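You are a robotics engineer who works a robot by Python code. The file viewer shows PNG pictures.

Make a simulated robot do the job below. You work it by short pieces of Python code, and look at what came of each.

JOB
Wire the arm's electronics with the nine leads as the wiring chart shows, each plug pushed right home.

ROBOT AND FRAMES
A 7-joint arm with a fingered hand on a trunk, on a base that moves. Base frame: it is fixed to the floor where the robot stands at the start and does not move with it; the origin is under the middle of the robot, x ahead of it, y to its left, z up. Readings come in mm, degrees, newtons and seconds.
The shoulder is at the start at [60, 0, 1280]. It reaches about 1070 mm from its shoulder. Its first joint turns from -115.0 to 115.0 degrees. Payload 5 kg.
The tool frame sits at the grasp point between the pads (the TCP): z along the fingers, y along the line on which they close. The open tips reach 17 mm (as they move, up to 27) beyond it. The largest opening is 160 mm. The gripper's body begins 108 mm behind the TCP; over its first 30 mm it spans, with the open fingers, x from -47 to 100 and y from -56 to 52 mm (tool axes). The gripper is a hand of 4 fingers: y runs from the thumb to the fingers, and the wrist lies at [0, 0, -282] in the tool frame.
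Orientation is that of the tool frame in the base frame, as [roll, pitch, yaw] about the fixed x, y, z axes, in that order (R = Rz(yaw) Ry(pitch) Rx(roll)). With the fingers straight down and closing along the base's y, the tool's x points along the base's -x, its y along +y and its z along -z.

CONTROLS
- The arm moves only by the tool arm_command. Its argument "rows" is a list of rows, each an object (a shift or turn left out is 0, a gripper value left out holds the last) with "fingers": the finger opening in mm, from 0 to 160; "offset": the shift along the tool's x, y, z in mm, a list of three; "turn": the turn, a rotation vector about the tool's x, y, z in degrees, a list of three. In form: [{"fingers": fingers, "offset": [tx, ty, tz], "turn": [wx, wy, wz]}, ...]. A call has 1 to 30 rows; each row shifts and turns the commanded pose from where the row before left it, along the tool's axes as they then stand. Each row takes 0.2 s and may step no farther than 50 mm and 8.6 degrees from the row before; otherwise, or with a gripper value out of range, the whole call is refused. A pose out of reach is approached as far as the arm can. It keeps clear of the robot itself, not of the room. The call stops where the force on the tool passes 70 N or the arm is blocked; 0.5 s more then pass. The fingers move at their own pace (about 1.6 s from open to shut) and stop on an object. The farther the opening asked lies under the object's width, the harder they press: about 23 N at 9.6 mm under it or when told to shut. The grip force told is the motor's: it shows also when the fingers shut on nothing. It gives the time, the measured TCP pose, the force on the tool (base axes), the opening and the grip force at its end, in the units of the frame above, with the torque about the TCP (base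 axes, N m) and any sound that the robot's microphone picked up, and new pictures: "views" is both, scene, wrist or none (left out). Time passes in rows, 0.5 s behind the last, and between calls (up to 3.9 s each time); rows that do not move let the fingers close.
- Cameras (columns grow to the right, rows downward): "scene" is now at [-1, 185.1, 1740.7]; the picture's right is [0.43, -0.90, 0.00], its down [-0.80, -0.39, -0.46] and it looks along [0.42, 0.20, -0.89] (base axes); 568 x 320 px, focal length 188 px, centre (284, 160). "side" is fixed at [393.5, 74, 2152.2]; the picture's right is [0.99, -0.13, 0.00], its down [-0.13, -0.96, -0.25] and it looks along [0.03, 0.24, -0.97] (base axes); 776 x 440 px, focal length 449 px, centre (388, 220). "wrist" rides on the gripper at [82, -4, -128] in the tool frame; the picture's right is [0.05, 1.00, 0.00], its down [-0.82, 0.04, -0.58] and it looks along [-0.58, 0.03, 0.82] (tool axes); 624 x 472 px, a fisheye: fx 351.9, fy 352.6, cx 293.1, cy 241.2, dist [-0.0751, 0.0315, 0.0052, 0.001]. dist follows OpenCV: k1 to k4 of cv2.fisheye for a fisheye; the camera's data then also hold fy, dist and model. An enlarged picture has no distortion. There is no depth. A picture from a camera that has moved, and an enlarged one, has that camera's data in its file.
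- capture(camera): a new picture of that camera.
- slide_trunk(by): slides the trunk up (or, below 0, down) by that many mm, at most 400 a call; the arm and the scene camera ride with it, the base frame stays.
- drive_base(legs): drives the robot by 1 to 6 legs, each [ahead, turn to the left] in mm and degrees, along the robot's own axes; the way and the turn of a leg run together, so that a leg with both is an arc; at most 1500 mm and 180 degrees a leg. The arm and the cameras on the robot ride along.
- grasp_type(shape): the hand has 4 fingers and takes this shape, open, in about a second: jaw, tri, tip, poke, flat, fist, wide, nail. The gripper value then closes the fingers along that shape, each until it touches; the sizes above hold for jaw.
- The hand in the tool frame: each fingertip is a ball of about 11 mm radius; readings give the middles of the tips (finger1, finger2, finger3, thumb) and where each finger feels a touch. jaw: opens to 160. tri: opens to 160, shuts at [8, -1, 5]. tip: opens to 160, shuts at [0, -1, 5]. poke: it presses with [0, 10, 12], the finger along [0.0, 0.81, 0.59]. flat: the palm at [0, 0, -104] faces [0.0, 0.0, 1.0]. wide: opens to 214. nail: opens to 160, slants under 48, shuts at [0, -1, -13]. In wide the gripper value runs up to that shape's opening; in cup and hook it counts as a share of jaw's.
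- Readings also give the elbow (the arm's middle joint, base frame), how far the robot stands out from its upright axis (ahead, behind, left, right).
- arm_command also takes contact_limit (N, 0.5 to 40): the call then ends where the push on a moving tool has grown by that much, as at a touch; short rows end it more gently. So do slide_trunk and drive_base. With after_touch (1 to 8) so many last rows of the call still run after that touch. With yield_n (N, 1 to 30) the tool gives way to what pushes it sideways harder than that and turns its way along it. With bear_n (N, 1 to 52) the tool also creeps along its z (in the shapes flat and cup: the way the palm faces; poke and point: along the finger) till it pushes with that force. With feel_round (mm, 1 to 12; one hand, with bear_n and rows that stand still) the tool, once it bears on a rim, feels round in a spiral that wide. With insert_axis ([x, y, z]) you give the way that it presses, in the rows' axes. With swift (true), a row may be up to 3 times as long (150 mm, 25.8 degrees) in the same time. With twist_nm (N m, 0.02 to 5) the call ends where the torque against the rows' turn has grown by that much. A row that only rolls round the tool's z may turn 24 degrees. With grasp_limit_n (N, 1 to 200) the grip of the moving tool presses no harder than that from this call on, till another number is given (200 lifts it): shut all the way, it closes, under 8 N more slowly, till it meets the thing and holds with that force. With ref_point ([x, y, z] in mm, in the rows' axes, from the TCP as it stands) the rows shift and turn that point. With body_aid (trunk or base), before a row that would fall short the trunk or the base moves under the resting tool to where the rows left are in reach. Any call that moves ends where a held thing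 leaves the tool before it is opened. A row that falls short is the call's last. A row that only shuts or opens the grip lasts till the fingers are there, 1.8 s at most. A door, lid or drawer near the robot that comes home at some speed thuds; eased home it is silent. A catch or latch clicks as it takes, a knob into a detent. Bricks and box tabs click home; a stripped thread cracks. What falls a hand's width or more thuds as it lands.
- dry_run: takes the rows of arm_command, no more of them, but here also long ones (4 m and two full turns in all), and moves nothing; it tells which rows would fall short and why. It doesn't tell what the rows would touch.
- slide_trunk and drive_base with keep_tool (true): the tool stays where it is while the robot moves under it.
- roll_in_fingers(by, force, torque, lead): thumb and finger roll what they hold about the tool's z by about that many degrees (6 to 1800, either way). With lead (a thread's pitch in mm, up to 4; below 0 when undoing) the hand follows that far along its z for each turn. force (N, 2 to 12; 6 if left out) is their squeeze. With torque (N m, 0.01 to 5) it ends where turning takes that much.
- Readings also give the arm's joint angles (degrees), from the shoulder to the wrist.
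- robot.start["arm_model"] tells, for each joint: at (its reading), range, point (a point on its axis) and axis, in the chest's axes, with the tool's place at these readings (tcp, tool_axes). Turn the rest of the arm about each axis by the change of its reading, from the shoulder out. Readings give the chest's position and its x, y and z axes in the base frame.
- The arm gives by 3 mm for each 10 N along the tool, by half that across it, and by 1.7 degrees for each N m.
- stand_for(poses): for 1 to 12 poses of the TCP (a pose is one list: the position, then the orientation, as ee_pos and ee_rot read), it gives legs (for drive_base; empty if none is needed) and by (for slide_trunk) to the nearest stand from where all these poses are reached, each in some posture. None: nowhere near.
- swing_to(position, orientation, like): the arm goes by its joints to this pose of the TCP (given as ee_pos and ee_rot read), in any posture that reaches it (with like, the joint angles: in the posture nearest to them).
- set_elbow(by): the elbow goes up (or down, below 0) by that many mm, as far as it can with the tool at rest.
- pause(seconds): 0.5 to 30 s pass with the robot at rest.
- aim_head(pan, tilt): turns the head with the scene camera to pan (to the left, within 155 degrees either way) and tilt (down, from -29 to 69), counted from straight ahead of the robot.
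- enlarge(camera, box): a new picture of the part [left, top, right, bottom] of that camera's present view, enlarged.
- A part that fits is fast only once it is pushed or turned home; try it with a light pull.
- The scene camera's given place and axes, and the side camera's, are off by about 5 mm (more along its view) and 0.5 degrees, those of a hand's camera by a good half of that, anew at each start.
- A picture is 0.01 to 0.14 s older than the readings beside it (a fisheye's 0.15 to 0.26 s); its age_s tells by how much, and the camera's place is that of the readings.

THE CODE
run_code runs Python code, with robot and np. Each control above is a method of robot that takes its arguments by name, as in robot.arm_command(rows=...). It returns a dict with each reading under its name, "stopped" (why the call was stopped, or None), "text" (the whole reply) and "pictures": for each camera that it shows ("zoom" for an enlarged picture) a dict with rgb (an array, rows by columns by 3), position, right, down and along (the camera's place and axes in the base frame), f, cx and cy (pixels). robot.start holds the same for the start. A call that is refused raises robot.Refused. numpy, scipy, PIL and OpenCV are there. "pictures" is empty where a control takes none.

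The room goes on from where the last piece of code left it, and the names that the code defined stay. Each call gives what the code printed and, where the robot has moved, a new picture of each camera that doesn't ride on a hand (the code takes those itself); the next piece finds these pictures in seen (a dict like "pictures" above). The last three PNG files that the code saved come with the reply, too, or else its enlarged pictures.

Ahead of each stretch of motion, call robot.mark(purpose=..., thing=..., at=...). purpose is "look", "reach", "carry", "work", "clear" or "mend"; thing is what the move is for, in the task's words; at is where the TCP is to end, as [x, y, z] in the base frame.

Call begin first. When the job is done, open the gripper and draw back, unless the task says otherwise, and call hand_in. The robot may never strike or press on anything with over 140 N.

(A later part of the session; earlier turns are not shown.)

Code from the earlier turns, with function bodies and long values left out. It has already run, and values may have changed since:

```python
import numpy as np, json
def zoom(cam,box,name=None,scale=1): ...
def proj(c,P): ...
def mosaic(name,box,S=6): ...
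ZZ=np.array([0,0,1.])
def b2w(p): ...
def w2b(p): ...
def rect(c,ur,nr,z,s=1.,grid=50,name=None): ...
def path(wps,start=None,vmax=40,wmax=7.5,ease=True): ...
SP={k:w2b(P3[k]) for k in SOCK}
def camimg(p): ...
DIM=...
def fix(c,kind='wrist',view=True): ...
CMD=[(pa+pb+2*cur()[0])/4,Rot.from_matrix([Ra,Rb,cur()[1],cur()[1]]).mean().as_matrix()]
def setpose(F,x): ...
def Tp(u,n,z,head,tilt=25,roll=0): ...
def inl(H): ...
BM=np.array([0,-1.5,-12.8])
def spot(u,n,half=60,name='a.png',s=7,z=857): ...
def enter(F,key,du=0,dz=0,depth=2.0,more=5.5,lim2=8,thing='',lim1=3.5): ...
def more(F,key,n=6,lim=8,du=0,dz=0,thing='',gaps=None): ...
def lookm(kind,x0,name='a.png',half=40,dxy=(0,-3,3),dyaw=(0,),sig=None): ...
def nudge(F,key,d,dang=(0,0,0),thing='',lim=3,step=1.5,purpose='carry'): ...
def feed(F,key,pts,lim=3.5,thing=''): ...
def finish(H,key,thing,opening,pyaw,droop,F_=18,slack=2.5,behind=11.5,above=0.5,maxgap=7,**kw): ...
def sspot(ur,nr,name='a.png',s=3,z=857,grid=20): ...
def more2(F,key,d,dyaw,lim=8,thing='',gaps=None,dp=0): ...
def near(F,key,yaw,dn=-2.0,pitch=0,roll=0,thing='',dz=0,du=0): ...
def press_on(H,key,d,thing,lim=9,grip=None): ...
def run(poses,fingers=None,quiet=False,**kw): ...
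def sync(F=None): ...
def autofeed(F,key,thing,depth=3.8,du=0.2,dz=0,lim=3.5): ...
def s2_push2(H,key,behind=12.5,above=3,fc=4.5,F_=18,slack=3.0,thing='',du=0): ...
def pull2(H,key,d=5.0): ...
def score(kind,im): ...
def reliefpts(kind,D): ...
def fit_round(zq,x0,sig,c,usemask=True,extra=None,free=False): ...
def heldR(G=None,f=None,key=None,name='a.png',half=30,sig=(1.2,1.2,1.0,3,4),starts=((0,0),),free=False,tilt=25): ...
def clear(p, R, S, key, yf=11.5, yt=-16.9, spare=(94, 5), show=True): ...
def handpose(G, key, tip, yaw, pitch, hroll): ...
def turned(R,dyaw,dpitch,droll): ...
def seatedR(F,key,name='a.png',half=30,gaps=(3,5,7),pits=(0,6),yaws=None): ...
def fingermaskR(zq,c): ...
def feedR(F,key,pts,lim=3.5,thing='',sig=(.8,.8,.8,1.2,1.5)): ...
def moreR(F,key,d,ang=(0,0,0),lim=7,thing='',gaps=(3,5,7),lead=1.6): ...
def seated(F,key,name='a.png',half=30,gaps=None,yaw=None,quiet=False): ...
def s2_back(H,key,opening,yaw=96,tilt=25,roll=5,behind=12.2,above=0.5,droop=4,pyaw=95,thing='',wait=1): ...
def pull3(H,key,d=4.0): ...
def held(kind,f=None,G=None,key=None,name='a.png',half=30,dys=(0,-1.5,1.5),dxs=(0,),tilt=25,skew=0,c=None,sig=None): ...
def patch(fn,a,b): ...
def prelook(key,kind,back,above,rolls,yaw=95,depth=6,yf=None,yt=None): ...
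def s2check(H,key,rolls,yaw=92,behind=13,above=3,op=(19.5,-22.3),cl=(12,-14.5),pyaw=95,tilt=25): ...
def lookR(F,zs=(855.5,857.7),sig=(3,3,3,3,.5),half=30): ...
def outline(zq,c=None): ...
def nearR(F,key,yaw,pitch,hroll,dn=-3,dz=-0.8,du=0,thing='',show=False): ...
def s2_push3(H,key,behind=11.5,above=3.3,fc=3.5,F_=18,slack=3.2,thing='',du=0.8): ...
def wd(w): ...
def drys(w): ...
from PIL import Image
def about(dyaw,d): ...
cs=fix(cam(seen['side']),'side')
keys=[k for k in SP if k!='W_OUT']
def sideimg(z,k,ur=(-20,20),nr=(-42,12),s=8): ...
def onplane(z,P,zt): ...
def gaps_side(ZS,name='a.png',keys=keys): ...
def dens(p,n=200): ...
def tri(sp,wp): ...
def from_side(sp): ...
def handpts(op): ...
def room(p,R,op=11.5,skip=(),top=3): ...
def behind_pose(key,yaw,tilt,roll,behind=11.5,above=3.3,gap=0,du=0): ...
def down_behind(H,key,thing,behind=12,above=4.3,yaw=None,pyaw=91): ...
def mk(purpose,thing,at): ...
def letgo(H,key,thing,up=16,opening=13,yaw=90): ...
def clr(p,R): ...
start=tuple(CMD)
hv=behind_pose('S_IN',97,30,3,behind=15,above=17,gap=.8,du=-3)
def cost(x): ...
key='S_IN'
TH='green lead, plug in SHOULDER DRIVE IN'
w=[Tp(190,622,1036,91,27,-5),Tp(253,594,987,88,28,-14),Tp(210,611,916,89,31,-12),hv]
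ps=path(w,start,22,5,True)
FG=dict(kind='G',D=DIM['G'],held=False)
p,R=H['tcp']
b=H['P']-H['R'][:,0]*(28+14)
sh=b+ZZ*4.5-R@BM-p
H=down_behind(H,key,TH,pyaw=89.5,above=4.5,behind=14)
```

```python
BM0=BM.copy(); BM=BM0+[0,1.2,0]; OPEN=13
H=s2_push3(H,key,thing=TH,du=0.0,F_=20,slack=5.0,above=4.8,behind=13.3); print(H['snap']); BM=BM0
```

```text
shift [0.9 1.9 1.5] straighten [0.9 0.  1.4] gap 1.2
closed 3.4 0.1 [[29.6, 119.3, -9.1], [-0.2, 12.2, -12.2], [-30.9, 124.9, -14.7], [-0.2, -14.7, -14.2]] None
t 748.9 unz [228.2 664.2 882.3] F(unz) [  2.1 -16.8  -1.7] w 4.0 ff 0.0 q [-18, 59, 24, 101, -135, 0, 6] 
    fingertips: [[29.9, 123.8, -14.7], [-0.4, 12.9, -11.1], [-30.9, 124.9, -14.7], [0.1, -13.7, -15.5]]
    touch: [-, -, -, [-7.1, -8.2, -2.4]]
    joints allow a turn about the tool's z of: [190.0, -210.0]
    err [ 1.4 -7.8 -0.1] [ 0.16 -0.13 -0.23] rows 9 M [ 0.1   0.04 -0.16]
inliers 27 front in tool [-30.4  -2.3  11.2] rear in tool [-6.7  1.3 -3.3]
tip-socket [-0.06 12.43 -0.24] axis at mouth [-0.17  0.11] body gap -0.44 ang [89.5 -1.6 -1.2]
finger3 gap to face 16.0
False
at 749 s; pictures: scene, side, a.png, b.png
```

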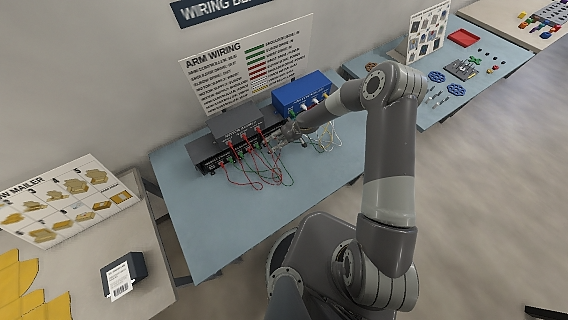

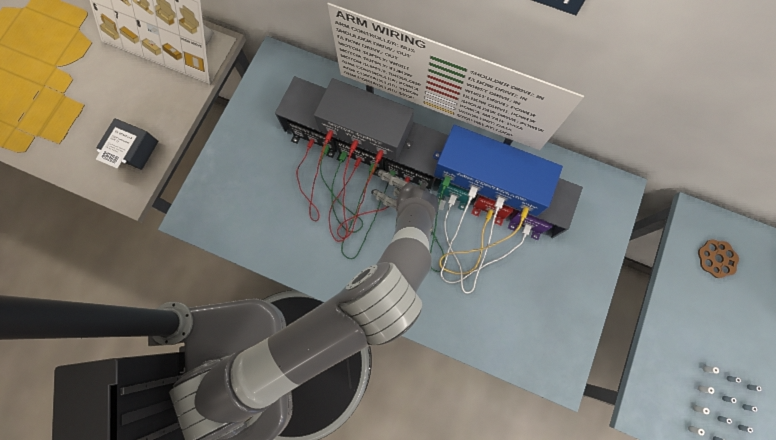

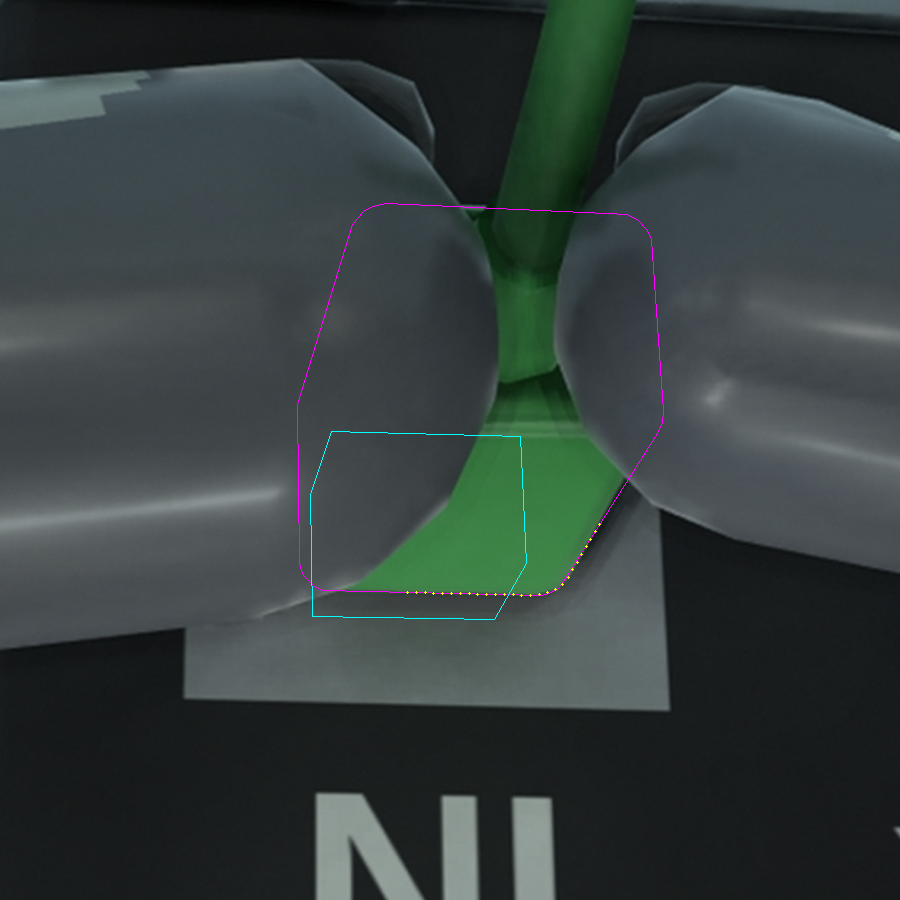

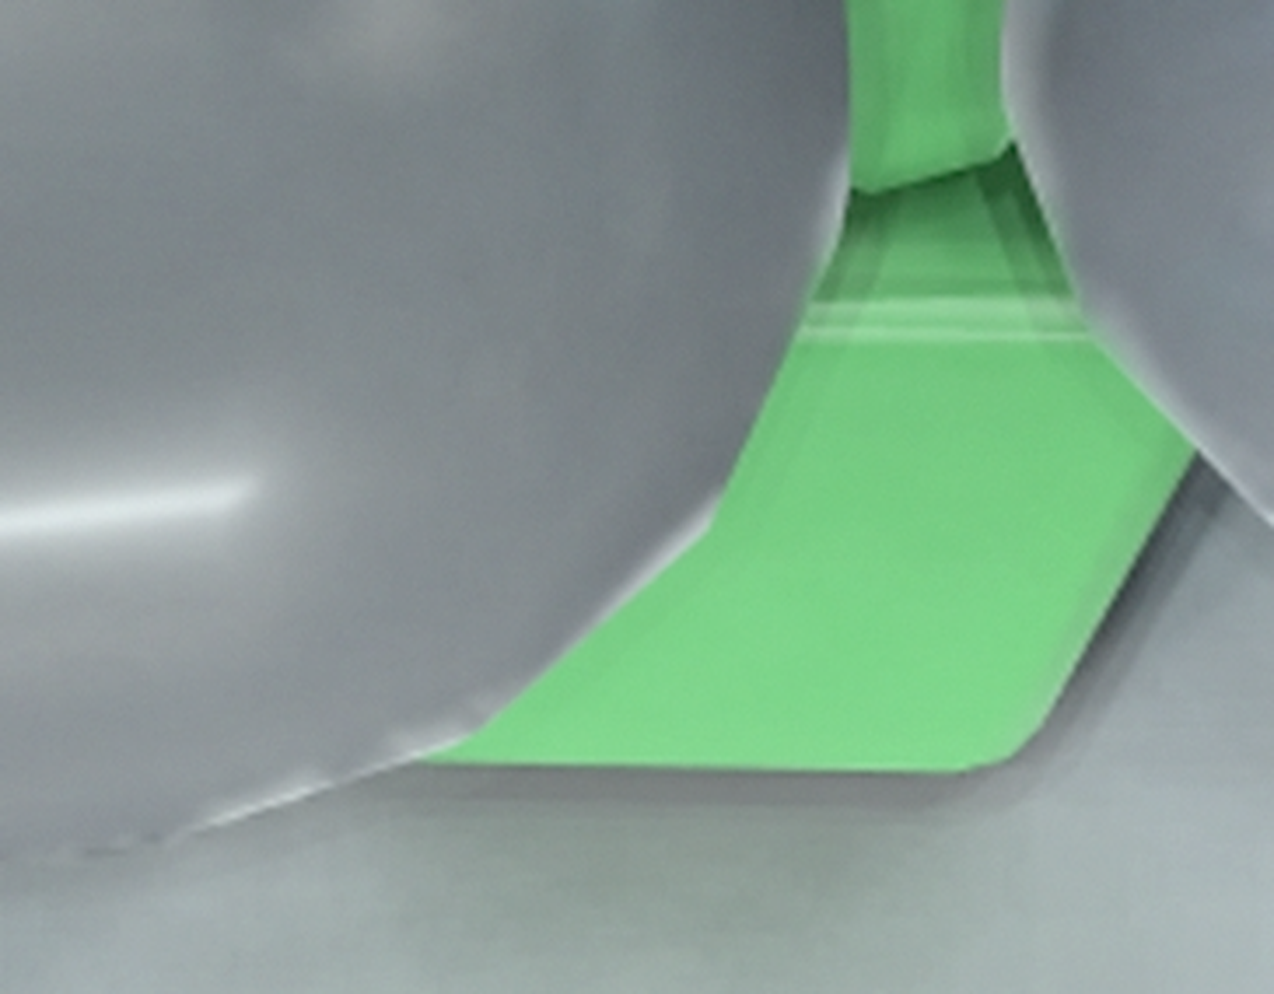

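```python
H=letgo(H,key,TH,up=15)
sync(H); start=tuple(CMD)
w=[Tp(210,613,916,89,31,-12),Tp(250,592,987,88,28,-14),Tp(235,545,1060,88,24,-7),Tp(190,470,1110,88,18,0)]
print([ (w2b(p).round(0).tolist(),room(p,R,op=13,top=1)[0]) for p,R in path(w,start,14,3,False)]); print(drys(w))
```

```text
t 750.4 unz [226.4 660.8 895.3] F(unz) [-0.4 -0.   0. ] w 13.7 ff 0.1 q [-18, 56, 23, 102, -134, -2, 7] 
    fingertips: [[29.9, 123.8, -14.7], [-0.1, 16.7, -10.5], [-30.9, 124.9, -14.7], [-0.1, -20.7, -12.4]]
    joints allow a turn about the tool's z of: [360.0, -210.0]
    err [-1.4 -0.1 -1.3] [-0.07  0.11  0.02] rows 6 M [0.02 0.   0.03]
inliers 74 front in tool [-25.5  -5.8  26. ] rear in tool [-1.4 -2.7 12. ]
tip-socket [-0.33 11.89 -0.08] axis at mouth [-0.13  0.04] body gap 0.11 ang [91.  -0.6 -1. ]
finger3 gap to face 20.5
[([220.0, 651.0, 897.0], ('BUS_lead', 3.3)), ([215.0, 641.0, 899.0], ('BUS_lead', 7.9)), ([213.0, 632.0, 902.0], ('BUS_lead', 10.3)), ([211.0, 624.0, 907.0], ('BUS_lead', 9.8)), ([210.0, 617.0, 912.0], ('BUS_lead', 9.4)), ([210.0, 611.0, 918.0], ('M_S_lead', 11.3)), ([217.0, 607.0, 929.0], ('M_S_lead', 10.8)), ([225.0, 604.0, 940.0], ('BUS_lead', 11.2)), ([233.0, 602.0, 951.0], ('BUS_lead', 9.7)), ([240.0, 599.0, 962.0], ('BUS_lead', 8.5)), ([247.0, 596.0, 974.0], ('BUS_lead', 13.4)), ([250.0, 592.0, 986.0], ('M_S_lead', 17.2)), ([249.0, 587.0, 999.0], ('M_S_lead', 16.4)), ([248.0, 581.0, 1011.0], ('M_S_lead', 22.5)), ([246.0, 574.0, 1022.0], ('M_S_lead', 32.8)), ([243.0, 566.0, 1034.0], ('M_S_lead', 45.1)), ([240.0, 558.0, 1044.0], ('M_S_lead', 58.4)), ([237.0, 550.0, 1055.0], ('M_S_lead', 72.2)), ([233.0, 541.0, 1064.0], ('M_S_lead', 86.0)), ([229.0, 531.0, 1073.0], ('M_S_lead', 99.3)), ([223.0, 522.0, 1081.0], ('M_S_lead', 112.4)), ([218.0, 512.0, 1088.0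], ('M_S_lead', 125.1)), ([211.0, 501.0, 1095.0], ('M_S_lead', 137.6)), ([204.0, 491.0, 1100.0], ('M_S_lead', 149.7)), ([197.0, 481.0, 1106.0], ('M_S_lead', 161.6)), ([190.0, 470.0, 1110.0], ('face', 99.0))]
every row is in reach
at 750 s; pictures: scene, side, a.png
```

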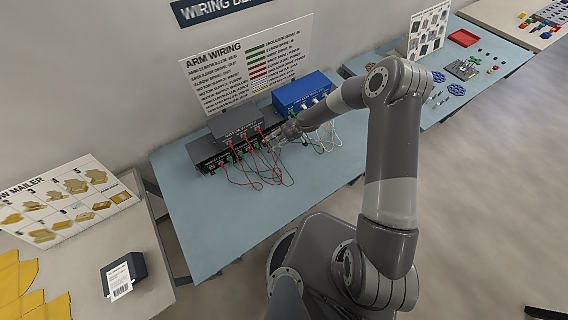

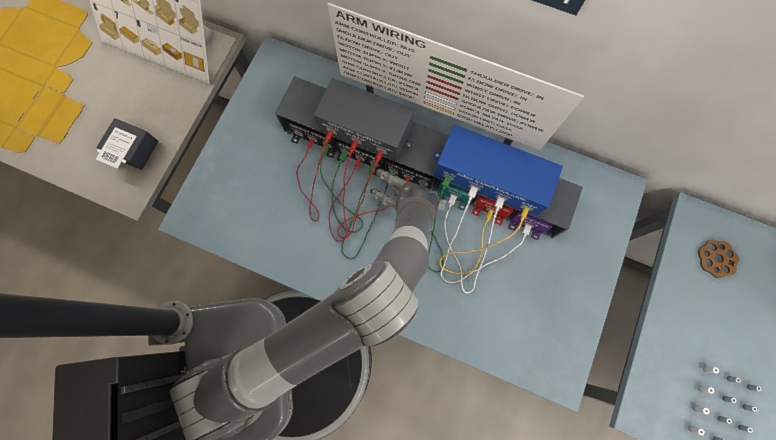

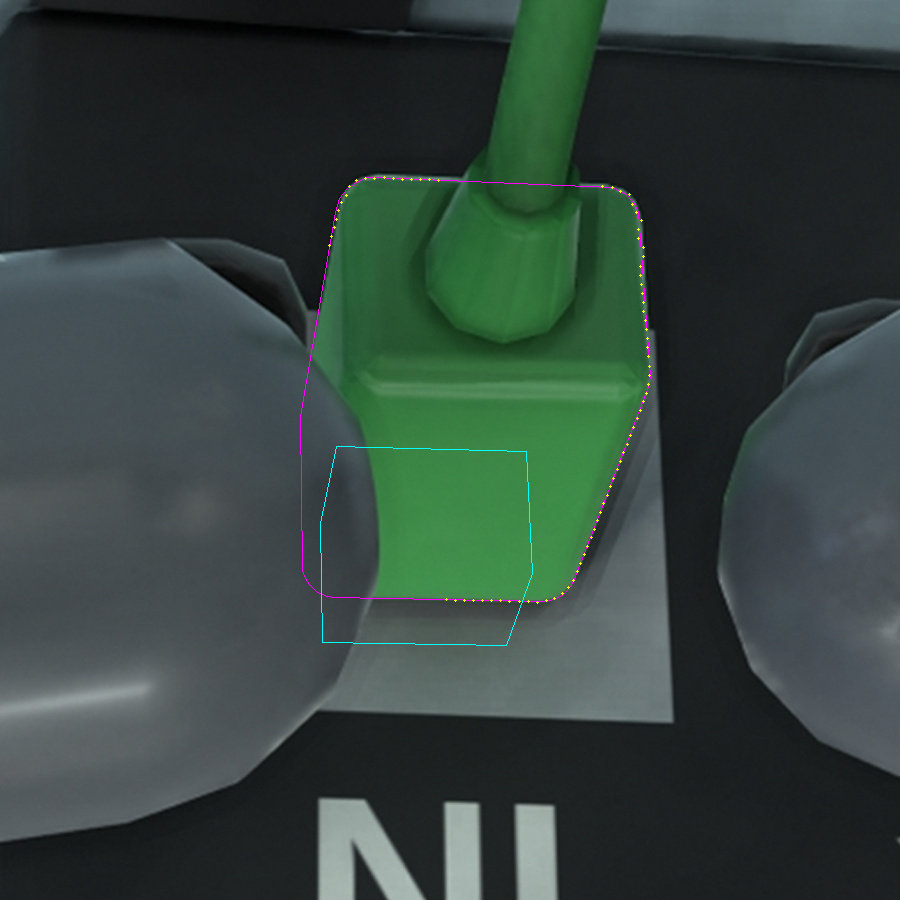

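```python
ps=path(w,start,23,5,True); ps+=[ps[-1]]*2
mk('clear','the wired electronics',w[-1][0])
r=run(ps,fingers=[13 if w2b(p)[2]<1030 else 100 for p,R in ps])
```

```text
t 754.4 unz [ 189.5  469.6 1108.8] F(unz) [-0.6  0.1 -0.8] w 97.8 ff 0.1 q [22, 19, 66, 132, -38, 29, -89] 
    mean force: [-0.06, 0.1, -0.14]
    fingertips: [[29.9, 123.8, -14.7], [0.1, 60.4, 5.9], [-30.9, 124.9, -14.7], [-0.4, -62.8, 4.6]]
    joints allow a turn about the tool's z of: [300.0, -100.0]
    err [-0.5 -0.4 -1.2] [ 0.19 -0.2  -0.04] rows 19 M [ 0.02  0.   -0.01]
at 754 s; pictures: scene, side
```

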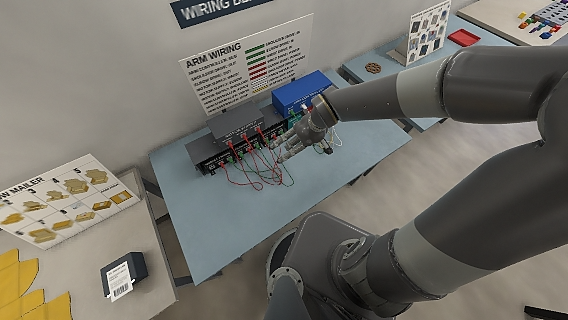

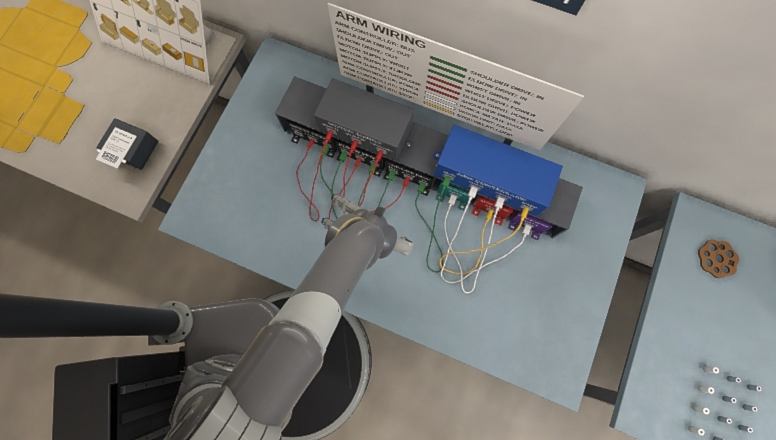

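```python
ZS={}
for k in keys:
    x,y=proj(cs,b2w(SP[k]+[0,-12,0])); h=20
    ZS[k]=fix(camimg(zoom('side',[x-h,y-h,x+h,y+h])),'side')
g1=gaps_side(ZS)
fM=fix(mosaic('side',[265,105,590,310],S=5),'side'); rect(fM,(-260,660),(370,830),857,1.7,0,'b.png')
z=robot.enlarge(camera='side',box=[320,0,595,155])['pictures']['zoom']; Image.fromarray(z['rgb']).resize((1552,880),Image.BICUBIC).save('c.png')
```

```text
W_PWR R plate off -0.03 gap 0.19
W_IN G plate off -0.02 gap 0.58
E_OUT G plate off -0.04 gap 0.16
E_PWR R plate off -0.03 gap 0.58
E_IN G plate off -0.04 gap 0.62
S_OUT G plate off -0.05 gap 0.26
S_PWR R plate off -0.04 gap 0.35
S_IN G plate off -0.04 gap 0.20
V_DATA W plate off -0.05 gap 0.26
LOOP Y plate off -0.06 gap 0.24
F_DATA W plate off -0.06 gap 0.47
M_W R plate off 0.01 gap 0.44
M_E R plate off 0.01 gap 0.25
M_S R plate off 0.01 gap 0.20
BUS G plate off -0.00 gap 0.20
FORCE W plate off -0.01 gap 0.21
VISION W plate off -0.01 gap 0.35
STOP Y plate off -0.02 gap 0.35
at 754 s; pictures: a.png, b.png, c.png
```

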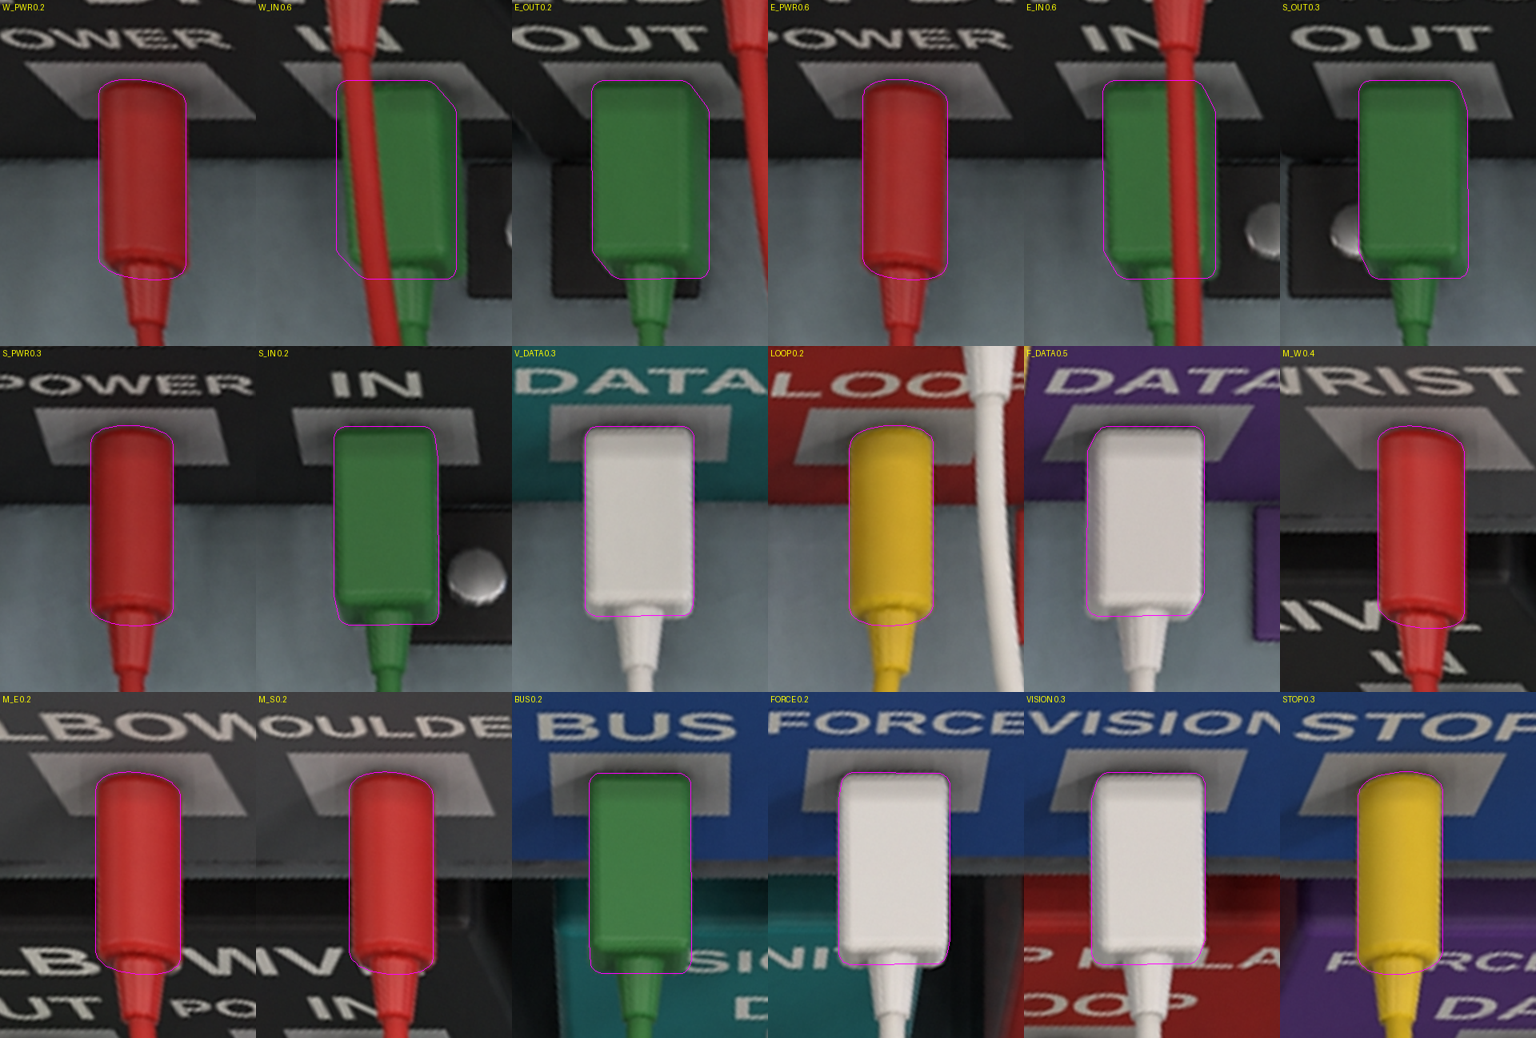

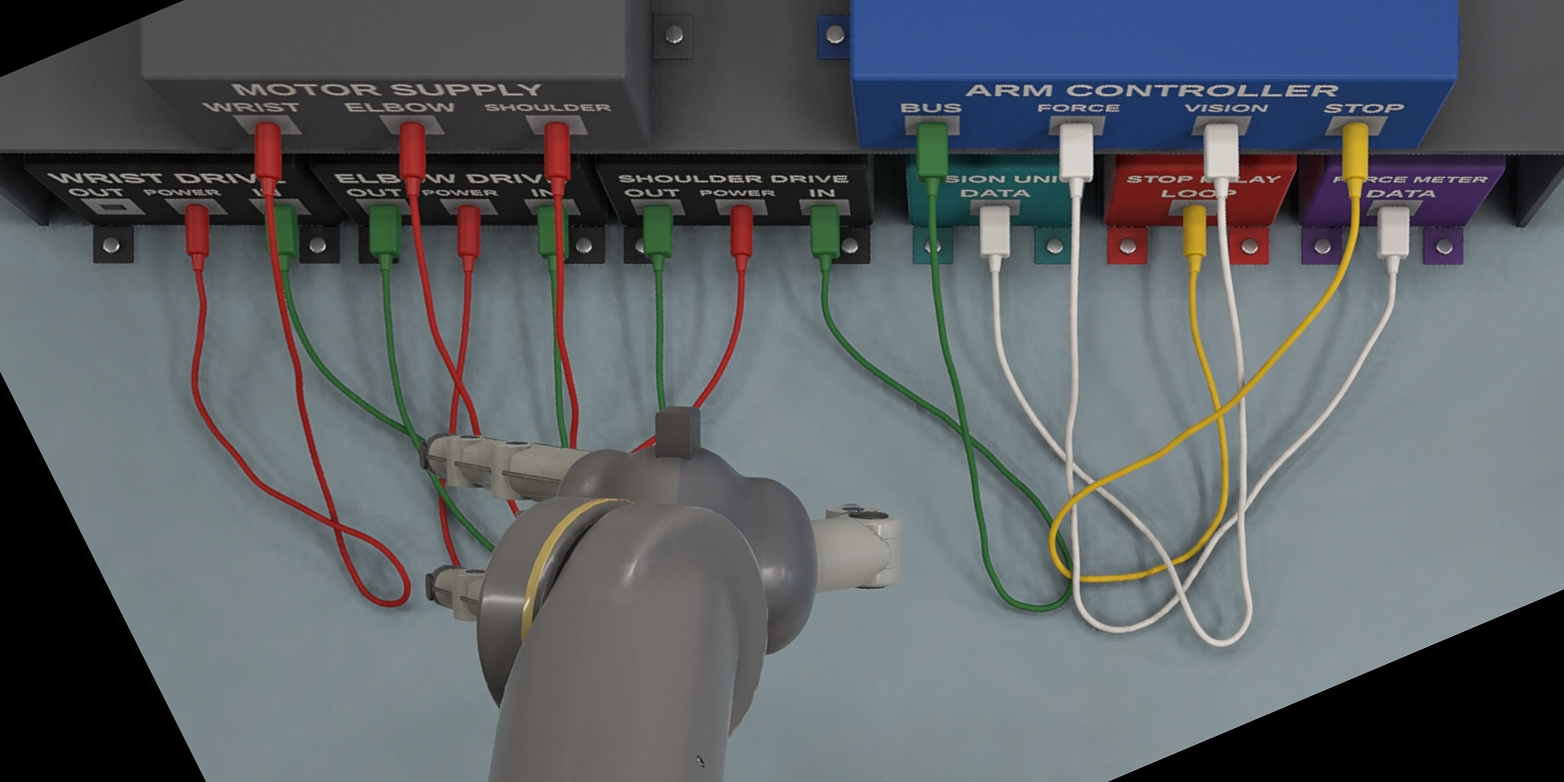

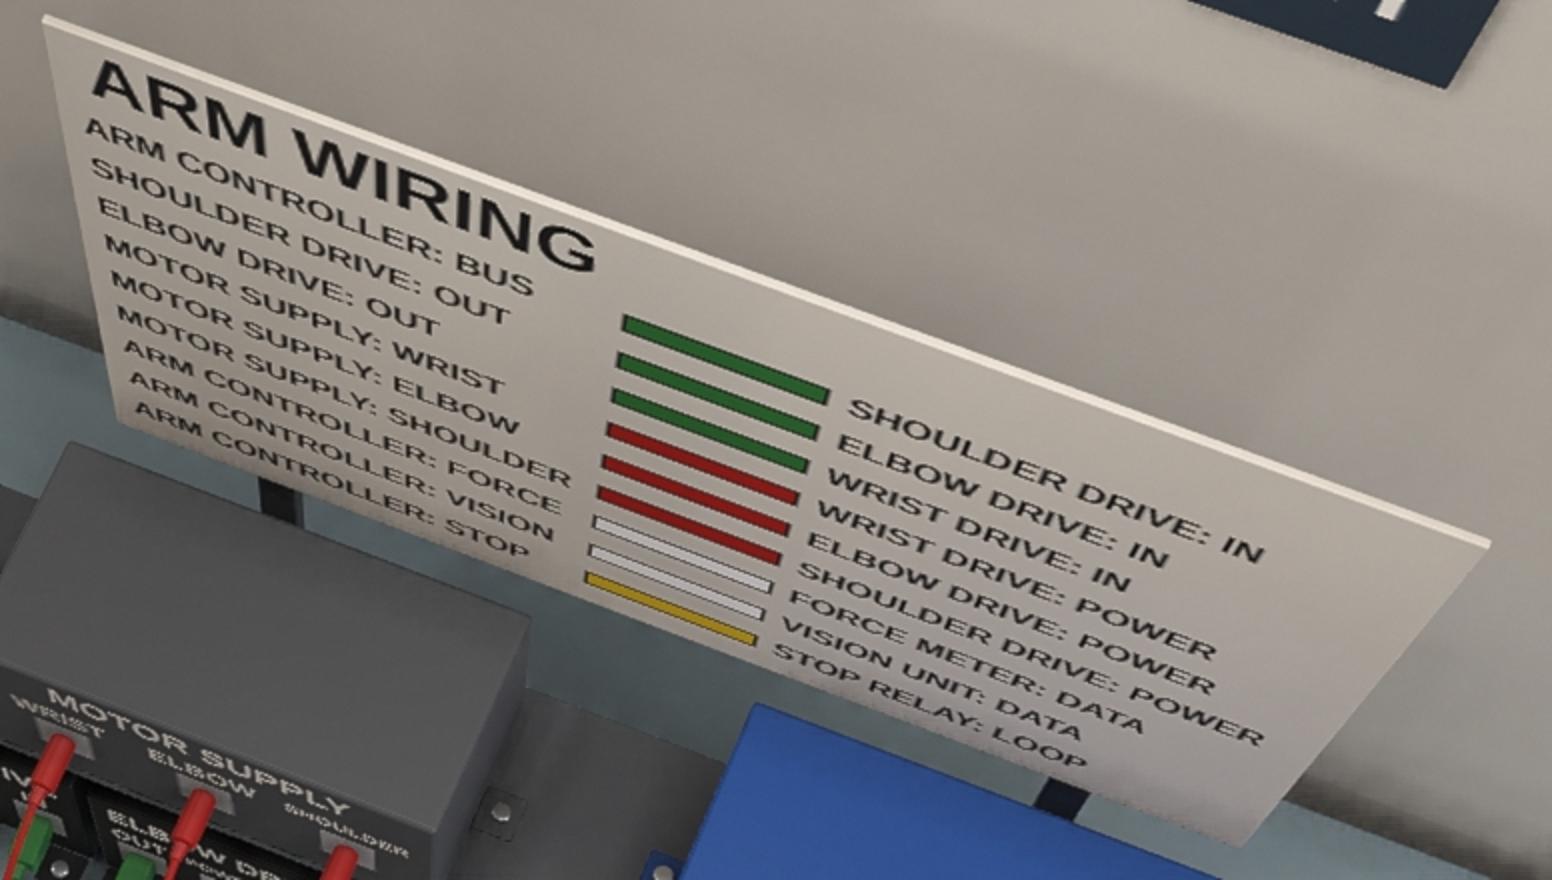

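Request:
hand_in()

```text
Handed in.
```

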